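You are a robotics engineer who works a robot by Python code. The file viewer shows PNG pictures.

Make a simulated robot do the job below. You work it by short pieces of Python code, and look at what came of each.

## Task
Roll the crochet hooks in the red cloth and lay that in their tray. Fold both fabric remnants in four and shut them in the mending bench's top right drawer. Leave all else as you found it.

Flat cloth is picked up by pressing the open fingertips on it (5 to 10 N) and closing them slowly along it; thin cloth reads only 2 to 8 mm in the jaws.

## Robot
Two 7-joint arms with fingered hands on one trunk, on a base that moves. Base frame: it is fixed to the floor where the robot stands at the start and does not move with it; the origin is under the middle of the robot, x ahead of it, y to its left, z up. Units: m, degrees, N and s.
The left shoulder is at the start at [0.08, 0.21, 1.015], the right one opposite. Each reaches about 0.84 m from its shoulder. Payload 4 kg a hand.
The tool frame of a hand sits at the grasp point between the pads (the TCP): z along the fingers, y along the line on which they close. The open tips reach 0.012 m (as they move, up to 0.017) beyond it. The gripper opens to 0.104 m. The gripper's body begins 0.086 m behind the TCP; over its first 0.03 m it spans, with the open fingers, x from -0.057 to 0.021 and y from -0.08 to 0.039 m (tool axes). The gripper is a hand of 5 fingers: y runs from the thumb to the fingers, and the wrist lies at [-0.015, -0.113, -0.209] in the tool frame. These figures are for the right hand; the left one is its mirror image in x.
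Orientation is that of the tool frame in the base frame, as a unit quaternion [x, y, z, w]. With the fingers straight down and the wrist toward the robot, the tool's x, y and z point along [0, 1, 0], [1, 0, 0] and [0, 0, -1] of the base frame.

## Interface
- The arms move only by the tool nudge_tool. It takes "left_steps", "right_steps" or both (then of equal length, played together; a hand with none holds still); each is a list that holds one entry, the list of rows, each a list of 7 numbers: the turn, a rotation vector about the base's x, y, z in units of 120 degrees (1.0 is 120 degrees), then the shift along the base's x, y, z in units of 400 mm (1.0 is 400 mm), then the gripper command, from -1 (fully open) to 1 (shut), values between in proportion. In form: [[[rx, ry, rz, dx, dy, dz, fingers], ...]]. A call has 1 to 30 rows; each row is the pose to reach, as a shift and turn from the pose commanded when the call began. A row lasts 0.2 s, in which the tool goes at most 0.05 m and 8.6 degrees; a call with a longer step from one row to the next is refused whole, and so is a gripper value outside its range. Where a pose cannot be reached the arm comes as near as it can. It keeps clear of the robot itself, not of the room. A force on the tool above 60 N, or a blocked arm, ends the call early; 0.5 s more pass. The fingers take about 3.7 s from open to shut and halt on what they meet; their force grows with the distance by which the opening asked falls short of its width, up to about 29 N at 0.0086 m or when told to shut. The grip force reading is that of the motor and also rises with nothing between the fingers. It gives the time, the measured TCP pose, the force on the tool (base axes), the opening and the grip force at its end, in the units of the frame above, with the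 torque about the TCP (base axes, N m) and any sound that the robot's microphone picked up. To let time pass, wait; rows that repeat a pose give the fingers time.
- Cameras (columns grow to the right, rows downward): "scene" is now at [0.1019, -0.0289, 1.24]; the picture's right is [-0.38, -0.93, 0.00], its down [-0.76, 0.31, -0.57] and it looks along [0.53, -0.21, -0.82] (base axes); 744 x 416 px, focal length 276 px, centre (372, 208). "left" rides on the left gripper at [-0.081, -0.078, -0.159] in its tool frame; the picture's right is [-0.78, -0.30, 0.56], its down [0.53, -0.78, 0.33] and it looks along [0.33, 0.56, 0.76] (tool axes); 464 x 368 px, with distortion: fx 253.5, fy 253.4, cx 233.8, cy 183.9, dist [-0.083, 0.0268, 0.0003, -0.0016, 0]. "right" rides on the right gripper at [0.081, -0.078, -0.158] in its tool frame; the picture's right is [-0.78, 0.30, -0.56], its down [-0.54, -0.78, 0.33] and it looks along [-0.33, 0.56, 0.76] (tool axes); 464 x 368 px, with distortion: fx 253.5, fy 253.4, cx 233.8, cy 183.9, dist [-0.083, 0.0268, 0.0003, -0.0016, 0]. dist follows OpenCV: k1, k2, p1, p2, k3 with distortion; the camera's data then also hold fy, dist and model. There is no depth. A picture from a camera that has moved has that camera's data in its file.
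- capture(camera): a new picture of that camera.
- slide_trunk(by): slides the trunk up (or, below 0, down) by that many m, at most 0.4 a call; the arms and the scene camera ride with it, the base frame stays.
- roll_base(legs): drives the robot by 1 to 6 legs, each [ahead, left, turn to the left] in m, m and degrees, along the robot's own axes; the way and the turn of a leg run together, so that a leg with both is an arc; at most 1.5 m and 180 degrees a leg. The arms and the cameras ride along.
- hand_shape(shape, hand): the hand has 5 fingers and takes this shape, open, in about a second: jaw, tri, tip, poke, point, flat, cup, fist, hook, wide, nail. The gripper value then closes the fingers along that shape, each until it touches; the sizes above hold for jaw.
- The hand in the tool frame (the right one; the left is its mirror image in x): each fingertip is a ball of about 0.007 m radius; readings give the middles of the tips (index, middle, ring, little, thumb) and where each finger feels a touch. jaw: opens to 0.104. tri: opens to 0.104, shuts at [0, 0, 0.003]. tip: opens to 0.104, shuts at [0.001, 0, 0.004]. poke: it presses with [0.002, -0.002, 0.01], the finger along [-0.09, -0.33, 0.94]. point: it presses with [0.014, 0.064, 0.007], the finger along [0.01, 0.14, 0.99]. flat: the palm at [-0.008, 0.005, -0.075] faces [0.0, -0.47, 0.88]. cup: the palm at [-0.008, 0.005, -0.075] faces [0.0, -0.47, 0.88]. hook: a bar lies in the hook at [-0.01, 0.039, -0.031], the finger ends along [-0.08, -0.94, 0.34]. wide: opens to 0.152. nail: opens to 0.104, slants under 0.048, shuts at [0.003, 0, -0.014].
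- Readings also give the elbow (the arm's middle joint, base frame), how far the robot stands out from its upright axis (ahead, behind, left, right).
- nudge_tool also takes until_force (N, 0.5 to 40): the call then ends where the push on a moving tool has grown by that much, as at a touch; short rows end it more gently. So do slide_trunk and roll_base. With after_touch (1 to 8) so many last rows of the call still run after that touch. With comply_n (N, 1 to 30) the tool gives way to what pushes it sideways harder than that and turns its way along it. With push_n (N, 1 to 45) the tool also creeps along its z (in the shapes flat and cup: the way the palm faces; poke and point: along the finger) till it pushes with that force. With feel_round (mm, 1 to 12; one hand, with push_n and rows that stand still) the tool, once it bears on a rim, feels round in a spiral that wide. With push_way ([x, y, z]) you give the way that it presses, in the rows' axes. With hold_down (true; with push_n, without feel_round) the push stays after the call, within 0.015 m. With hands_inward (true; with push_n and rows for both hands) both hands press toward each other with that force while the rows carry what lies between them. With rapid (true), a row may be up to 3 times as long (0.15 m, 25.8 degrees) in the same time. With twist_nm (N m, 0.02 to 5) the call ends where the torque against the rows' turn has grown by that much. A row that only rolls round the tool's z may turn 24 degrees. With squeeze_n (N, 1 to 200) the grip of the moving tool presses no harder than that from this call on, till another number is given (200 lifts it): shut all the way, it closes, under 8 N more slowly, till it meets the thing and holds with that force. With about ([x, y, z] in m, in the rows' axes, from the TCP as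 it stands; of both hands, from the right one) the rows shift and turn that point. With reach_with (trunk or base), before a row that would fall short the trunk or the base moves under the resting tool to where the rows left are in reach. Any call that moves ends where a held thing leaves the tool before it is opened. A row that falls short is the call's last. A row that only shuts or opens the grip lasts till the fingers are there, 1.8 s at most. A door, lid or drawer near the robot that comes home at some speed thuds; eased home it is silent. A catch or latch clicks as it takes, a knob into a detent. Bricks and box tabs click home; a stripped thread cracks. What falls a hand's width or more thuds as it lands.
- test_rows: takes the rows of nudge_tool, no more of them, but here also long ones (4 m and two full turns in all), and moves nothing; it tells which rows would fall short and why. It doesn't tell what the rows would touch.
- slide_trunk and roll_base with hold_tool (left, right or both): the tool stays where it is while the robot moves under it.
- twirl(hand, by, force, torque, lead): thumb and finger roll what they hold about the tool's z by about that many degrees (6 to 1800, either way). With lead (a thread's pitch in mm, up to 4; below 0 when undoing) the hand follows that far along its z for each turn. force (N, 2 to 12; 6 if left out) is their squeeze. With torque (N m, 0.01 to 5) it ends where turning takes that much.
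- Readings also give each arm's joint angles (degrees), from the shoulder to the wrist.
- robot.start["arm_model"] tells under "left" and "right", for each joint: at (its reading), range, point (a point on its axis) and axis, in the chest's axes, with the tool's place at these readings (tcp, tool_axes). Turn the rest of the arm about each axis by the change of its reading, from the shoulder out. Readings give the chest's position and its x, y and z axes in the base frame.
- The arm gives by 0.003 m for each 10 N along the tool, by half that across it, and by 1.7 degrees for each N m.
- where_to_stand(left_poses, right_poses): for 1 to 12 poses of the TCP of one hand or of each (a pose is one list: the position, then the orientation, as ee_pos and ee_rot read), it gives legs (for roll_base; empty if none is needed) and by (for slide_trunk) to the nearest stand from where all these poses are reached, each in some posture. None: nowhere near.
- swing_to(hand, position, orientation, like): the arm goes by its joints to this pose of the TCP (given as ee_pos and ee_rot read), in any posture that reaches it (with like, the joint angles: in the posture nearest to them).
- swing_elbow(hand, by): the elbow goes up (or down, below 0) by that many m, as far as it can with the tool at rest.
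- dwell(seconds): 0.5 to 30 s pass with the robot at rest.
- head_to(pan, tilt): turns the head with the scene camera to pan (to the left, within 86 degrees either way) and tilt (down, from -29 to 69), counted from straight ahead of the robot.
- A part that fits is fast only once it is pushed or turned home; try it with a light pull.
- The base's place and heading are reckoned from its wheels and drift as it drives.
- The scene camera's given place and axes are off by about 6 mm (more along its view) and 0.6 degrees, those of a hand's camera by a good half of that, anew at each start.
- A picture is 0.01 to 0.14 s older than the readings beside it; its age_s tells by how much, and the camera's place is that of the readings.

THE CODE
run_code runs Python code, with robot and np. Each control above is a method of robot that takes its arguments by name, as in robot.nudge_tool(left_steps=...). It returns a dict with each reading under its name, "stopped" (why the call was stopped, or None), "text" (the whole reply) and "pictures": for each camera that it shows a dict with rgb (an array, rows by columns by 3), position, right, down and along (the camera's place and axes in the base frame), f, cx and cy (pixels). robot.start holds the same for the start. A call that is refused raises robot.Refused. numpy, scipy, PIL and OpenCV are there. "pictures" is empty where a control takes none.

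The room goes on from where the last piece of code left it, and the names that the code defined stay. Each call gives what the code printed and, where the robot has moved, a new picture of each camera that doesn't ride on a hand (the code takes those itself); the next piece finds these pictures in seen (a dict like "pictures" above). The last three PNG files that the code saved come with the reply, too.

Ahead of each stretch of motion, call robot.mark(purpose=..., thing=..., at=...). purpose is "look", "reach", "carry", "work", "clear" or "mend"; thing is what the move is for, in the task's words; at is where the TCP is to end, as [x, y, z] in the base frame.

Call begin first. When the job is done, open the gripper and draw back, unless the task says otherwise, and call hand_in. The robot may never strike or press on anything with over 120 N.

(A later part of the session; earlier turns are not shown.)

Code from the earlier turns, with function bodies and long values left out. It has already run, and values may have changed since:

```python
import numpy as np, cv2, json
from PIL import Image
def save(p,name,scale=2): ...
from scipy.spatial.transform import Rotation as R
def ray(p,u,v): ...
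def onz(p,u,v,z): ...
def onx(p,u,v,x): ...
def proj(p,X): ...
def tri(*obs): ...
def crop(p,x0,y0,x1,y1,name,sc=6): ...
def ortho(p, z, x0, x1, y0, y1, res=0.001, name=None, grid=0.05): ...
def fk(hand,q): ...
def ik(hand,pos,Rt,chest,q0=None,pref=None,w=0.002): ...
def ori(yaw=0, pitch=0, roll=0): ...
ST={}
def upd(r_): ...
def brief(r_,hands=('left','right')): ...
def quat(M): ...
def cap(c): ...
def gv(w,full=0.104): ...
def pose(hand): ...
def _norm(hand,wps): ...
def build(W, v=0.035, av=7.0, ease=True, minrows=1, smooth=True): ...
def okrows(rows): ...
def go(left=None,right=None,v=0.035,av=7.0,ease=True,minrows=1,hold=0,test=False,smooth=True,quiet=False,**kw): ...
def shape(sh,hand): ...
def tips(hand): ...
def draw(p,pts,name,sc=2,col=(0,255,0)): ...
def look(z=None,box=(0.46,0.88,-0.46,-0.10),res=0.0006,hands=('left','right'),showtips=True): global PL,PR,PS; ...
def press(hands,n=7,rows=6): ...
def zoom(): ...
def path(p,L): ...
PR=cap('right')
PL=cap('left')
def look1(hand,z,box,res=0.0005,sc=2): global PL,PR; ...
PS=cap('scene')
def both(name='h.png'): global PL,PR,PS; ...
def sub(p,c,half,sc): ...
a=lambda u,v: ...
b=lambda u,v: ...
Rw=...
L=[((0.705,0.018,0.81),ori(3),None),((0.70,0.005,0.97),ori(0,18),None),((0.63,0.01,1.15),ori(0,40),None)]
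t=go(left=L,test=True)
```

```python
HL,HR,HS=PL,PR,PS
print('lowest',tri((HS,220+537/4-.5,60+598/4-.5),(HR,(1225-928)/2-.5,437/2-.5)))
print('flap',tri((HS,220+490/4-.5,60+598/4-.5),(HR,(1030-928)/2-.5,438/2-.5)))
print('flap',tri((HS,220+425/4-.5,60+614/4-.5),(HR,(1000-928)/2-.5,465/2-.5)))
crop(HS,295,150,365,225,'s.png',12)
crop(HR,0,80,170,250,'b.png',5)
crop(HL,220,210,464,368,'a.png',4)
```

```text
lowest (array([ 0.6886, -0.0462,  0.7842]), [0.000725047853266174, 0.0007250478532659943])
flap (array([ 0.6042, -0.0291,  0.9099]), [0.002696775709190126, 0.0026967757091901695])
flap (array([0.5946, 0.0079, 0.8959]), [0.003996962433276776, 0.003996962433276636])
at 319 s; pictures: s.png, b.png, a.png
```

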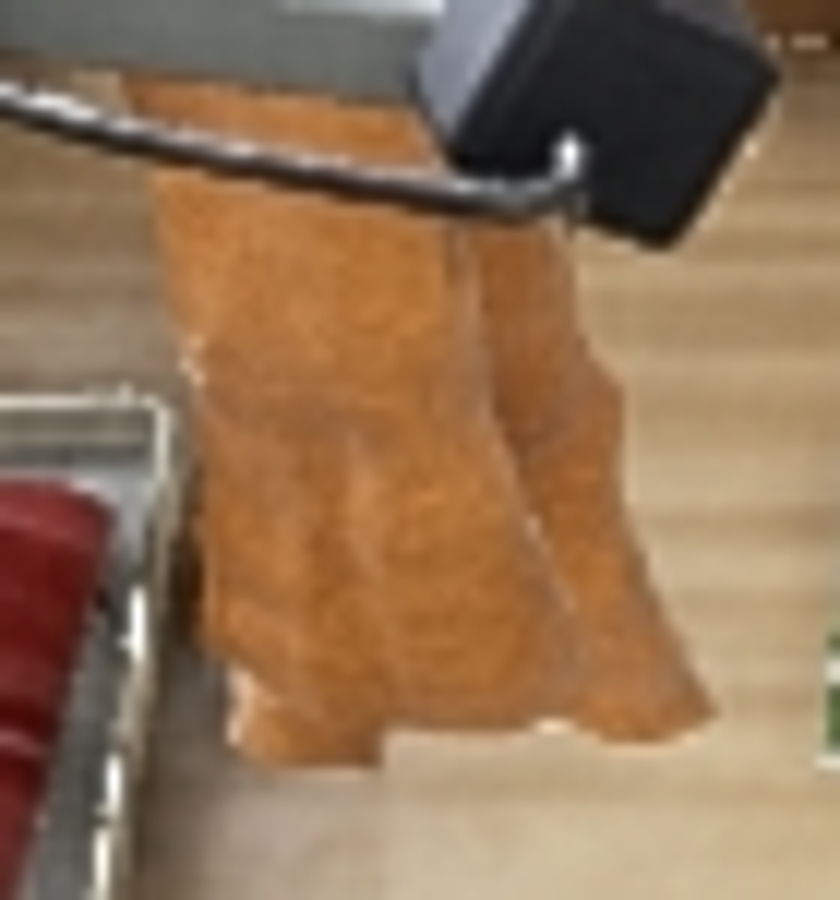

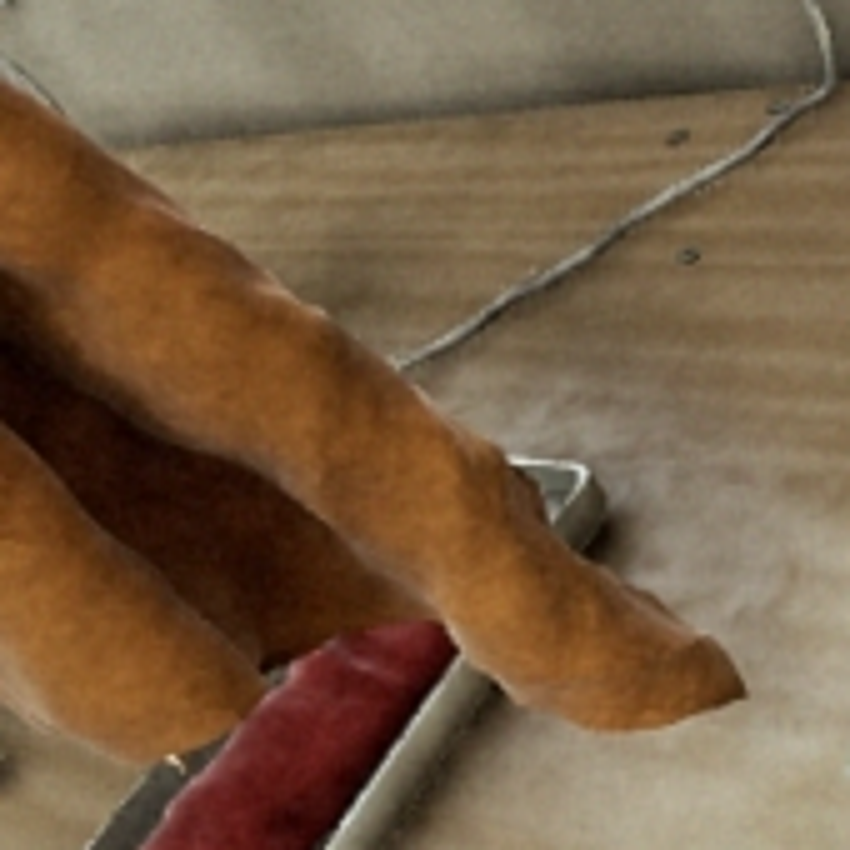

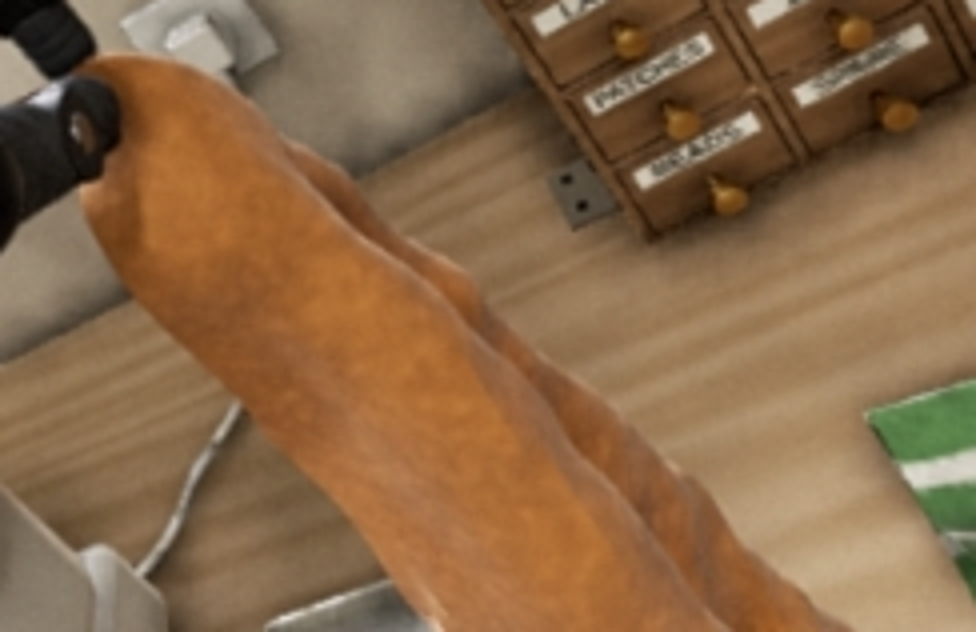

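```python
s=lambda u,v:(HS,295+u/12-.5,150+v/12-.5)
b=lambda u,v:(HR,u/5-.5,80+v/5-.5)
A_=pose('left')[0]
for nm,o in dict(b1=(s(622,390),b(530,480)),b2=(s(622,390),b(320,312)),b3=(s(622,390),b(650,595)),c1=(s(380,765),b(175,765)),c2=(s(380,765),b(150,765)),c3=(s(560,725),b(150,765)),c4=(s(380,765),b(262,668)),c5=(s(240,750),b(262,668)),c6=(s(205,640),b(175,765)),c7=(s(560,725),b(262,690))).items():
    X,e=tri(*o); print(nm,np.round(X,3),np.round(e[0],4),round(np.linalg.norm(X-A_),3))
print([k for k in robot.start.keys()])
for j in robot.start['arm_model']['left']['joints'] if 'joints' in robot.start['arm_model']['left'] else [robot.start['arm_model']['left']]: print(j)
print({k:v for k,v in ST.items() if 'trunk' in k or 'chest' in k})
```

```text
b1 [ 0.693 -0.033  0.892] 0.0029 0.268
b2 [ 0.664 -0.041  0.956] 0.0162 0.202
b3 [ 0.708 -0.034  0.848] 0.0209 0.314
c1 [0.593 0.007 0.897] 0.0038 0.254
c2 [0.59  0.006 0.903] 0.0035 0.249
c3 [ 0.585 -0.031  0.925] 0.0032 0.232
c4 [0.616 0.013 0.883] 0.0077 0.266
c5 [0.627 0.045 0.866] 0.0038 0.285
c6 [0.609 0.039 0.89 ] 0.0199 0.261
c7 [ 0.605 -0.027  0.907] 0.0041 0.246
['stopped', 'text', 'clock', 'left_ee_pos', 'left_ee_rot', 'left_contact_force', 'left_ft_torque', 'left_gripper_width', 'left_finger_force', 'left_shape', 'left_fingertips', 'left_joint angles', 'left_elbow', 'right_ee_pos', 'right_ee_rot', 'right_contact_force', 'right_ft_torque', 'right_gripper_width', 'right_finger_force', 'right_shape', 'right_fingertips', 'right_joint angles', 'right_elbow', 'trunk travel left (down, up)', 'robot x, y, heading', 'stands out', 'chest position', 'chest axes', 'head pan, tilt', 'pictures', 'arm_model']
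{'at': [-92.33, 26.73, 55.81, 127.08, -41.89, -101.35, 9.05], 'range': [[-107.0, 107.0], [-66.0, 124.0], [-147.0, 147.0], [2.0, 147.0], [-164.0, 164.0], [-115.0, 115.0], [-172.0, 172.0]], 'point': [[0.078, 0.2105, 0.0701], [0.0781, 0.2105, 0.0001], [0.0766, 0.17, -0.0802], [0.057, 0.0862, -0.2728], [0.1102, 0.0849, -0.1905], [0.2434, 0.0532, -0.0392], [0.2857, 0.0533, -0.095]], 'axis': [[-0.0019, 0.0005, 1.0], [-0.9992, 0.0407, -0.0019], [0.0166, 0.4499, 0.8929], [-0.5922, -0.7151, 0.3713], [-0.6527, 0.1556, -0.7415], [-0.1254, -0.9874, -0.0968], [-0.6041, -0.0014, 0.7969]], 'slides': [False, False, False, False, False, False, False], 'tcp': [0.3574, 0.0386, -0.2481], 'tool_axes': [[0.0, 1.0, 0.0018], [1.0, 0.0, 0.0029], [0.0029, 0.0018, -1.0]]}
{'trunk travel left (down, up)': [-0.581, 0.259], 'chest position': [0.1353, -0.1001, 1.2058], 'chest axes': [[1.0, 0.0022, -0.0021], [-0.0022, 1.0, 0.0003], [0.0021, -0.0003, 1.0]]}
at 319 s; pictures: none, as the robot has not moved
```

```python
robot.mark(purpose='reach',thing='orange fabric remnant (second corner)',at=[0.70,-0.15,0.90])
Rw=[((0.70,-0.16,0.905),ori(5,0,85),gv(0.06))]
t=go(right=Rw,test=True)
if t['text'].startswith('every row'):
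    go(right=Rw,v=0.03)
    both()
    save(PR,'r.png',3)
    crop(PS,280,90,400,230,'s.png',6)
```

```text
every row is in reach
right fingertips at the last pose, as now bent (base frame): [[0.735, -0.152, 0.905], [0.701, -0.207, 0.9], [0.698, -0.216, 0.885], [0.697, -0.224, 0.875], [0.662, -0.159, 0.905]]
t 321.6 stopped None {}
  right pos [ 0.6992 -0.1591  0.9052] F [-2.6, -5.6, 5.6] w 0.0598 gf 0.0 q [40.9, 29.1, -52.9, 61.9, 114.7, -53.3, -10.8] elb [0.305, -0.41, 0.938]
  extra {"right joints allow a turn about the tool's z of": [130.0, -50.0]}
at 322 s; pictures: scene, h.png, r.png, s.png
```

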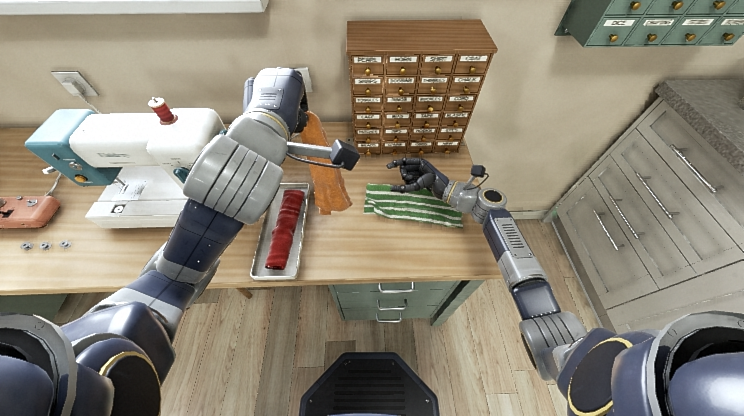

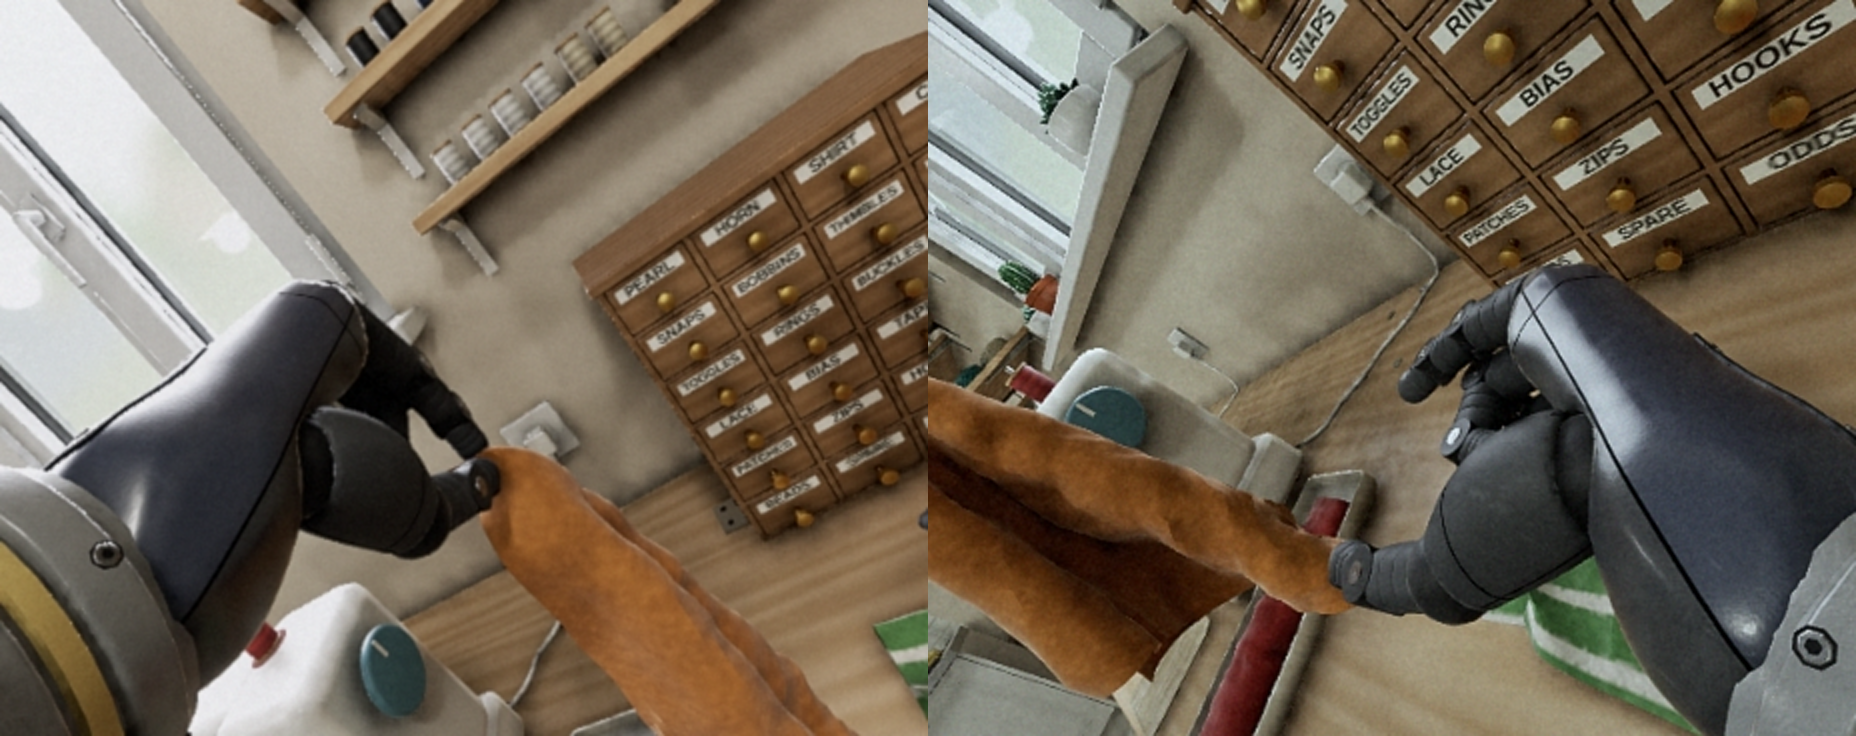

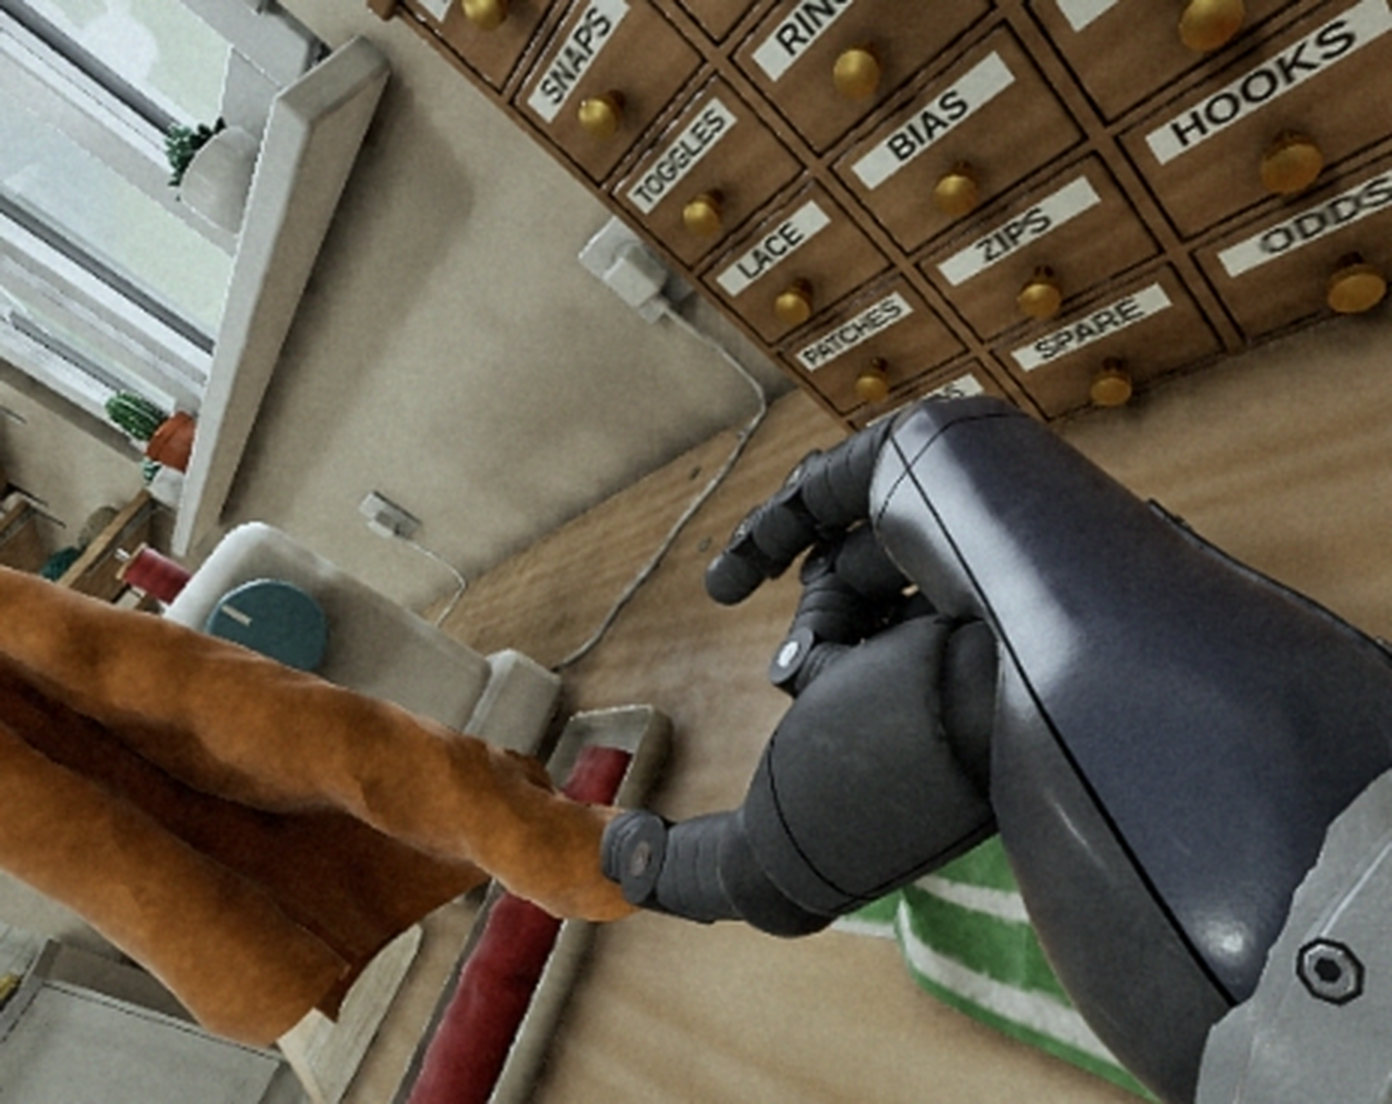

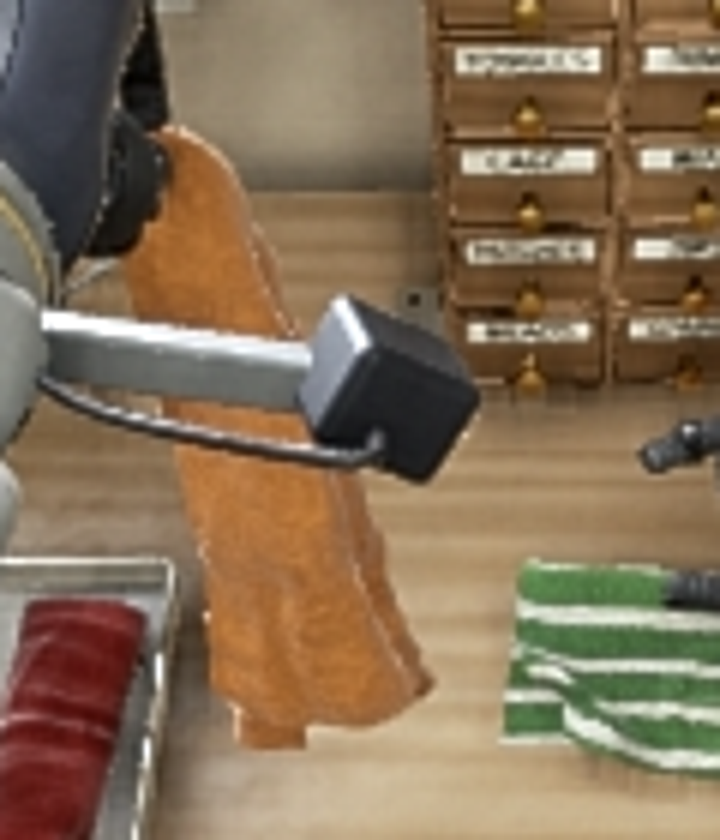

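```python
Rz=lambda a:R.from_euler('z',a,degrees=True).as_matrix()
chest=np.array(ST['chest position']); q0=np.array(ST['left_joint angles'])
for yaw,pit,th in [(0,40,150),(0,40,180),(-30,50,120),(-30,60,150),(-45,45,120),(-60,30,100),(-60,45,110),(-40,60,130),(-80,20,70)]:
    q=q0.copy()
    for s_ in np.linspace(0,1,12)[1:]:
        Rt=ori(yaw*s_,40+(pit-40)*s_)@Rz(th*s_)
        q,e,ea,pts=ik('left',np.array([0.63,0.01,1.15]),Rt,chest,q)
    print(yaw,pit,th,np.round(q),round(e,4),round(ea,1),'elb',np.round(pts[3],2),'exit',np.round(-Rt[:,0],2),'z',np.round(Rt[:,2],2))
```

```text
0 40 150 [  28.   89.  -52.   88.   91. -110.  -96.] 0.0 0.0 elb [0.47 0.26 1.19] exit [-0.38  0.87 -0.32] z [ 0.64  0.   -0.77]
0 40 180 [  24.  101.  -66.   82.   96. -114. -118.] 0.0 0.0 elb [0.48 0.25 1.26] exit [-0.  1. -0.] z [ 0.64  0.   -0.77]
-30 50 120 [  39.   77.  -45.   92.  100.  -98. -110.] 0.0 0.0 elb [0.43 0.3  1.13] exit [-0.23  0.71 -0.66] z [ 0.66 -0.38 -0.64]
-30 60 150 [  41.   83.  -51.  100.   93.  -98. -131.] 0.0 0.0 elb [0.43 0.32 1.16] exit [ 0.22  0.88 -0.43] z [ 0.75 -0.43 -0.5 ]
-45 45 120 [  32.   79.  -43.   80.  104. -111. -123.] 0.0 0.0 elb [0.46 0.28 1.14] exit [-0.08  0.79 -0.61] z [ 0.5  -0.5  -0.71]
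-60 30 100 [  29.   90.  -56.   62.  119. -114. -119.] 0.0 0.0 elb [0.47 0.27 1.2 ] exit [-0.28  0.83 -0.49] z [ 0.25 -0.43 -0.87]
-60 45 110 [  31.   81.  -45.   70.  112. -114. -131.] 0.0 0.0 elb [0.46 0.27 1.15] exit [-0.04  0.75 -0.66] z [ 0.35 -0.61 -0.71]
-40 60 130 [  41.   75.  -46.   93.  101.  -98. -132.] 0.0 0.0 elb [0.42 0.31 1.12] exit [ 0.12  0.74 -0.66] z [ 0.66 -0.56 -0.5 ]
-80 20 70 [  26.   98.  -73.   50.  135. -114. -113.] 0.0 0.0 elb [0.47 0.26 1.24] exit [-0.49  0.81 -0.32] z [ 0.06 -0.34 -0.94]
at 322 s; pictures: none, as the robot has not moved
```

```python
robot.mark(purpose='work',thing='orange fabric remnant (turn its edge to the right hand)',at=[0.64,0.02,1.165])
L=[(np.array([0.63,0.01,1.149])+s_*np.array([0.01,0.01,0.016]),ori(-35*s_,40+15*s_)@Rz(128*s_),None) for s_ in (0.25,0.5,0.75,1)]
t=go(left=L,test=True,av=7.5)
if t['text'].startswith('every row'):
    go(left=L,av=7.5)
    brief(robot.dwell(seconds=1.0),())
    both()
    save(PR,'r.png',3); save(PL,'l.png',2)
    crop(PS,260,90,400,240,'s.png',6)
```

```text
every row is in reach
left fingertips at the last pose, as now bent (base frame): [[0.636, 0.016, 1.159], [0.603, 0.042, 1.205], [0.599, 0.034, 1.221], [0.596, 0.027, 1.232], [0.647, 0.023, 1.167]]
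t 327.7 stopped None {}
  left pos [0.6394 0.0198 1.1645] F [0.9, -0.1, 1.2] w 0.0088 gf 12.3 q [41.5, 82.3, -48.4, 89.4, 104.6, -97.5, -125.0] elb [0.423, 0.318, 1.153]
  extra {"left joints allow a turn about the tool's z of": [80.0, -220.0]}
t 328.9 stopped None {}
  extra {'left_mean force': [0.87, -0.11, 1.17], 'right_mean force': [-2.8, -5.57, 5.53]}
at 330 s; pictures: scene, r.png, l.png, s.png
```

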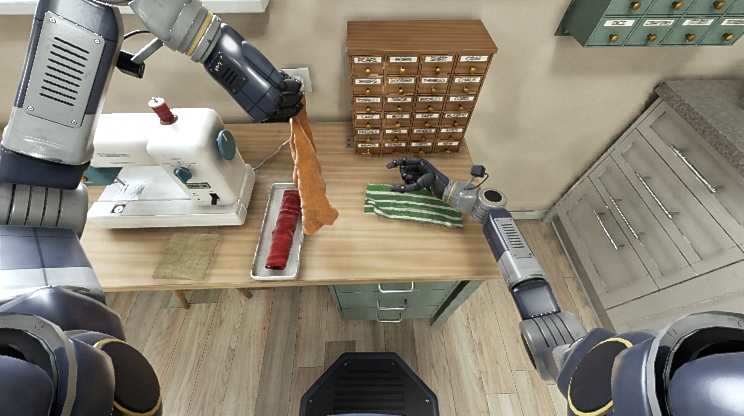

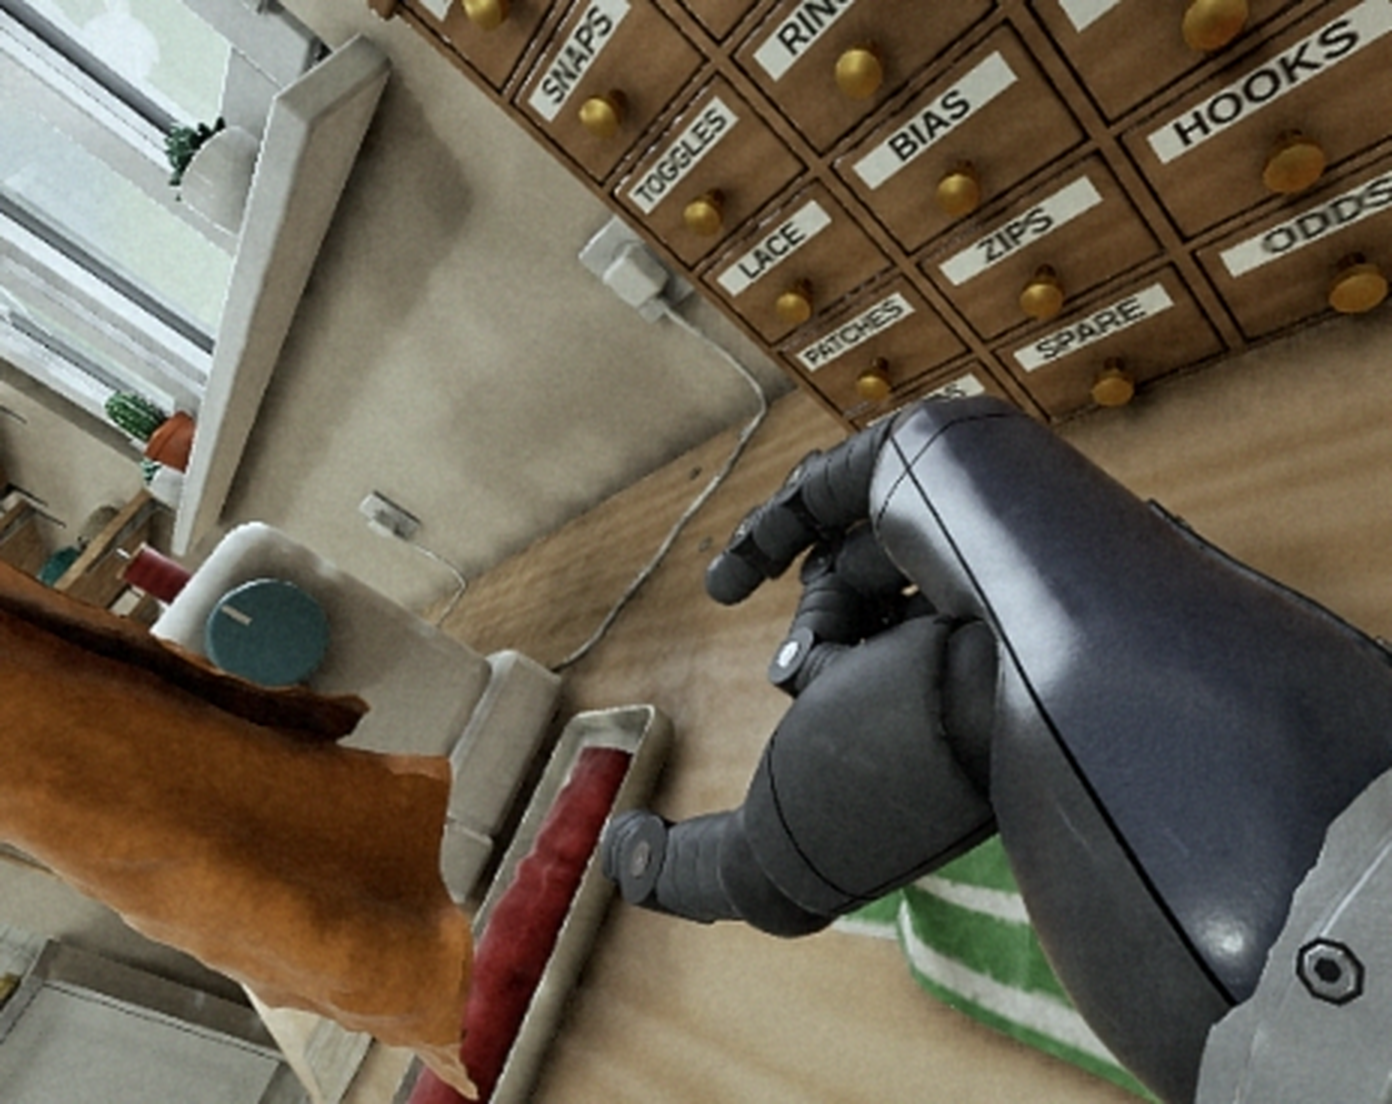

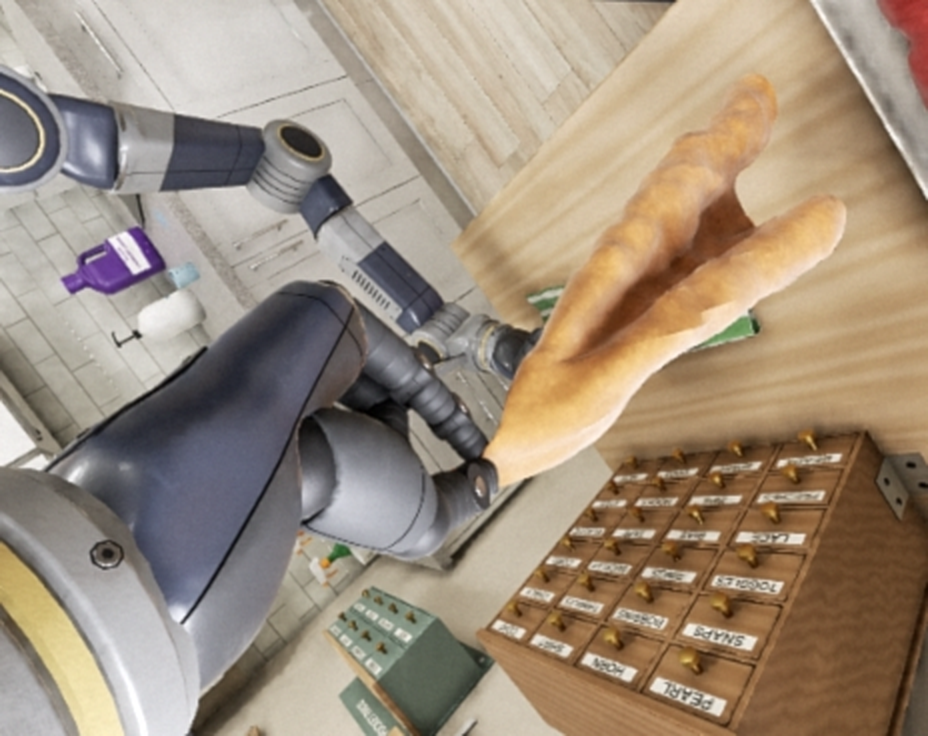

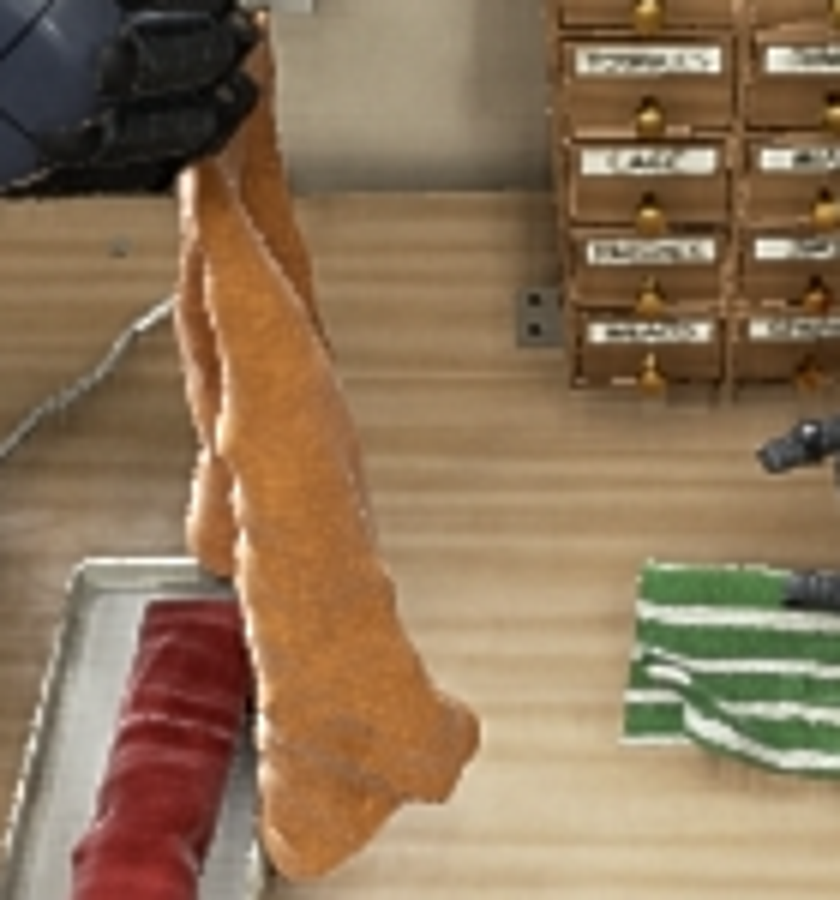

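```python
both()
HL,HR,HS=PL,PR,PS
crop(HS,295,190,355,245,'s.png',14)
crop(HR,80,210,200,368,'r.png',6)
s=lambda u,v:(HS,260+u/6-.5,90+v/6-.5)
b=lambda u,v:(HR,u/3-.5,v/3-.5)
A_=pose('left')[0]
for nm,o in dict(D=(s(478,730),b(448,757)),D2=(s(445,803),b(448,757)),D3=(s(450,697),b(448,757)),m=(s(445,803),b(440,870)),m2=(s(405,803),b(440,870)),E=(s(305,880),b(477,1095)),E2=(s(445,803),b(477,1095))).items():
    X,e=tri(*o); print(nm,np.round(X,3),np.round(e[0],4),round(np.linalg.norm(X-A_),3))
```

```text
D [ 0.65  -0.016  0.891] 0.0351 0.276
D2 [ 0.639 -0.003  0.881] 0.0498 0.284
D3 [ 0.658 -0.004  0.891] 0.0281 0.275
m [0.619 0.    0.871] 0.028 0.294
m2 [0.62  0.017 0.866] 0.0266 0.299
E [0.572 0.053 0.814] 0.0107 0.359
E2 [ 0.587 -0.01   0.849] 0.0131 0.322
at 331 s; pictures: h.png, s.png, r.png
```

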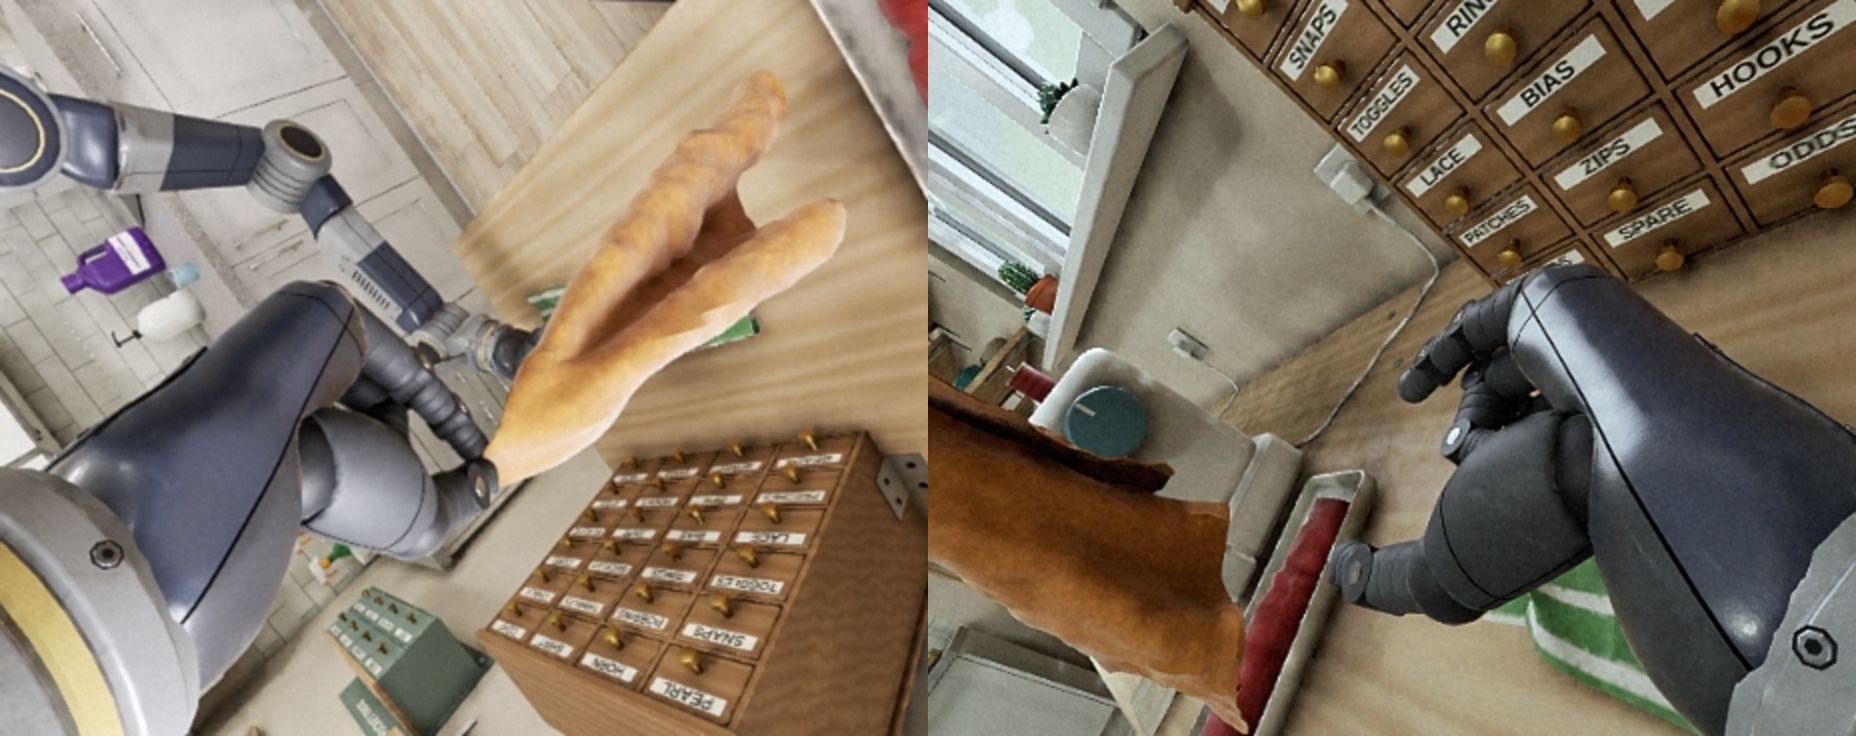

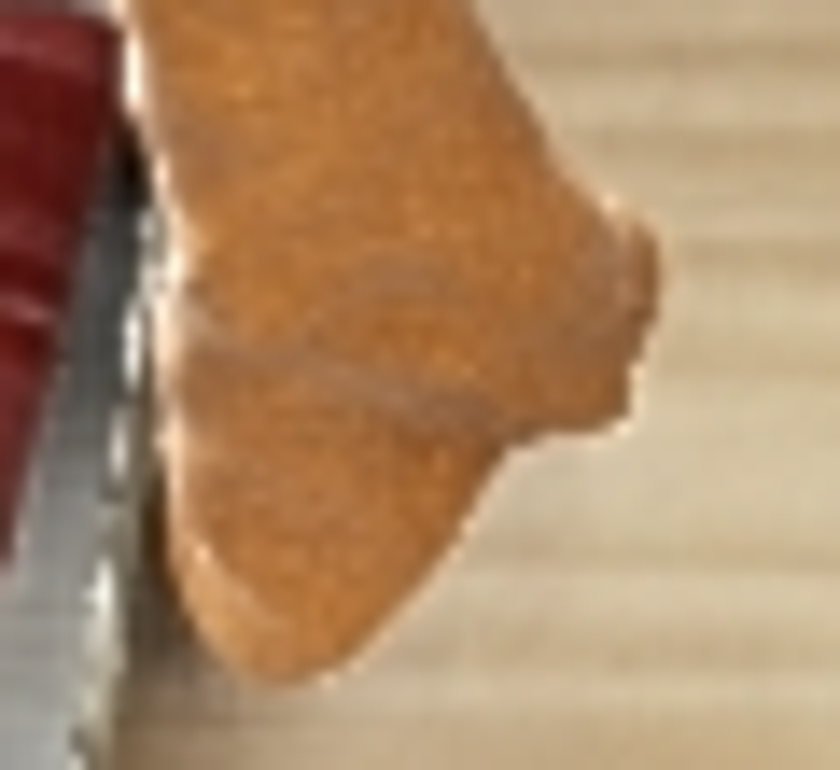

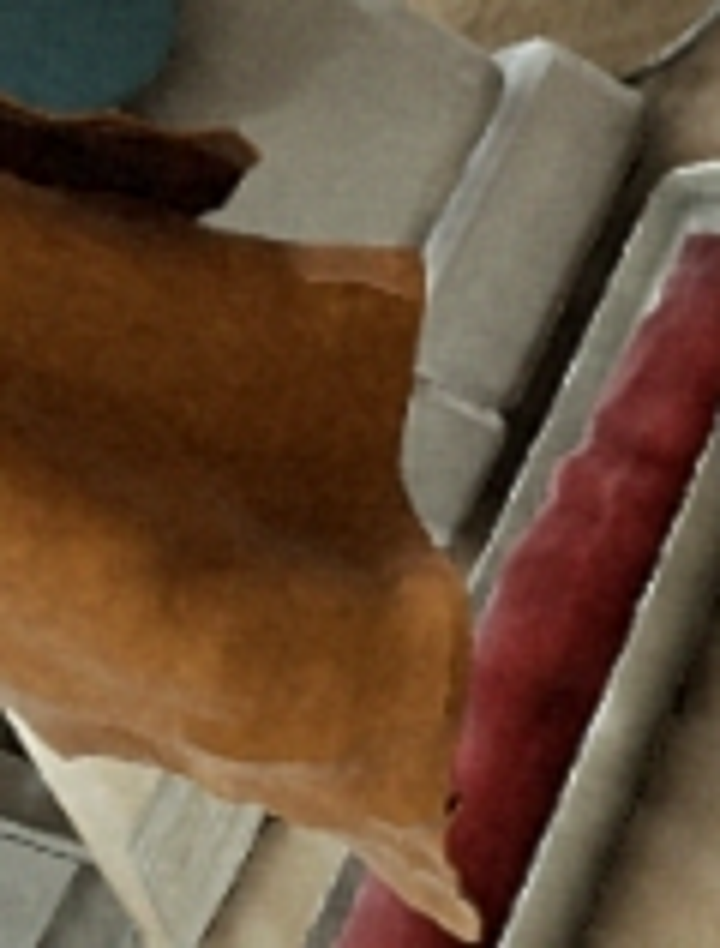

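```python
b=lambda u,v:(HR,80+u/6-.5,210+v/6-.5)
for nm,uv in dict(D=(425,250),C=(260,157),k=(410,480),m=(465,600),m2=(450,800),E=(478,940)).items():
    o,d=ray(*b(*uv)); print(nm)
    for y in (-0.04,-0.02,0,0.02,0.04,0.06):
        X=o+d*(y-o[1])/d[1]
        print('  ',np.round(X,3),round(np.linalg.norm(X-A_),3),np.round((proj(HS,X[None])[0]-[260,90])*6),np.round(proj(HL,X[None])[0]*2))
crop(HS,260,90,400,240,'s.png',6)
crop(HL,230,20,440,250,'l.png',4)
```

```text
D
   [ 0.677 -0.04   0.918] 0.257 [529. 550.] [685. 293.]
   [ 0.68  -0.02   0.912] 0.259 [481. 554.] [714. 283.]
   [0.683 0.    0.906] 0.263 [435. 557.] [744. 273.]
   [0.686 0.02  0.9  ] 0.269 [389. 561.] [776. 262.]
   [0.689 0.04  0.894] 0.276 [345. 565.] [810. 250.]
   [0.692 0.06  0.888] 0.284 [301. 568.] [847. 237.]
C
   [ 0.678 -0.04   0.951] 0.225 [523. 493.] [665. 315.]
   [ 0.681 -0.02   0.948] 0.224 [473. 493.] [693. 308.]
   [0.684 0.    0.944] 0.226 [424. 493.] [723. 299.]
   [0.687 0.02  0.94 ] 0.229 [375. 493.] [755. 290.]
   [0.69  0.04  0.937] 0.234 [327. 494.] [790. 281.]
   [0.693 0.06  0.933] 0.241 [280. 494.] [828. 270.]
k
   [ 0.642 -0.04   0.901] 0.27 [527. 644.] [671. 244.]
   [ 0.642 -0.02   0.894] 0.274 [479. 654.] [697. 229.]
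   [0.643 0.    0.886] 0.279 [432. 663.] [725. 213.]
   [0.643 0.02  0.879] 0.285 [386. 673.] [754. 197.]
   [0.643 0.04  0.872] 0.293 [340. 682.] [786. 179.]
   [0.644 0.06  0.865] 0.302 [296. 691.] [820. 160.]
m
   [ 0.628 -0.04   0.882] 0.289 [529. 700.] [672. 219.]
   [ 0.627 -0.02   0.873] 0.294 [482. 713.] [698. 202.]
   [ 0.627 -0.     0.865] 0.301 [435. 725.] [725. 184.]
   [0.626 0.02  0.856] 0.309 [390. 738.] [754. 165.]
   [0.626 0.04  0.848] 0.318 [345. 750.] [784. 145.]
   [0.625 0.06  0.839] 0.328 [301. 762.] [817. 123.]
m2
   [ 0.599 -0.04   0.869] 0.304 [527. 778.] [660. 181.]
   [ 0.596 -0.02   0.859] 0.311 [479. 796.] [684. 161.]
   [0.593 0.    0.85 ] 0.319 [432. 813.] [709. 139.]
   [0.591 0.02  0.84 ] 0.328 [386. 831.] [736. 116.]
   [0.588 0.04  0.831] 0.338 [341. 848.] [764.  91.]
   [0.585 0.06  0.821] 0.35 [297. 865.] [794.  65.]
E
   [ 0.58  -0.04   0.853] 0.322 [528. 836.] [656. 156.]
   [ 0.576 -0.02   0.843] 0.33 [480. 858.] [679. 133.]
   [0.572 0.    0.832] 0.34 [433. 879.] [704. 109.]
   [0.568 0.02  0.821] 0.35 [387. 900.] [729.  83.]
   [0.564 0.04  0.811] 0.362 [342. 920.] [757.  57.]
   [0.561 0.06  0.8  ] 0.375 [298. 940.] [785.  28.]
at 331 s; pictures: s.png, l.png
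```

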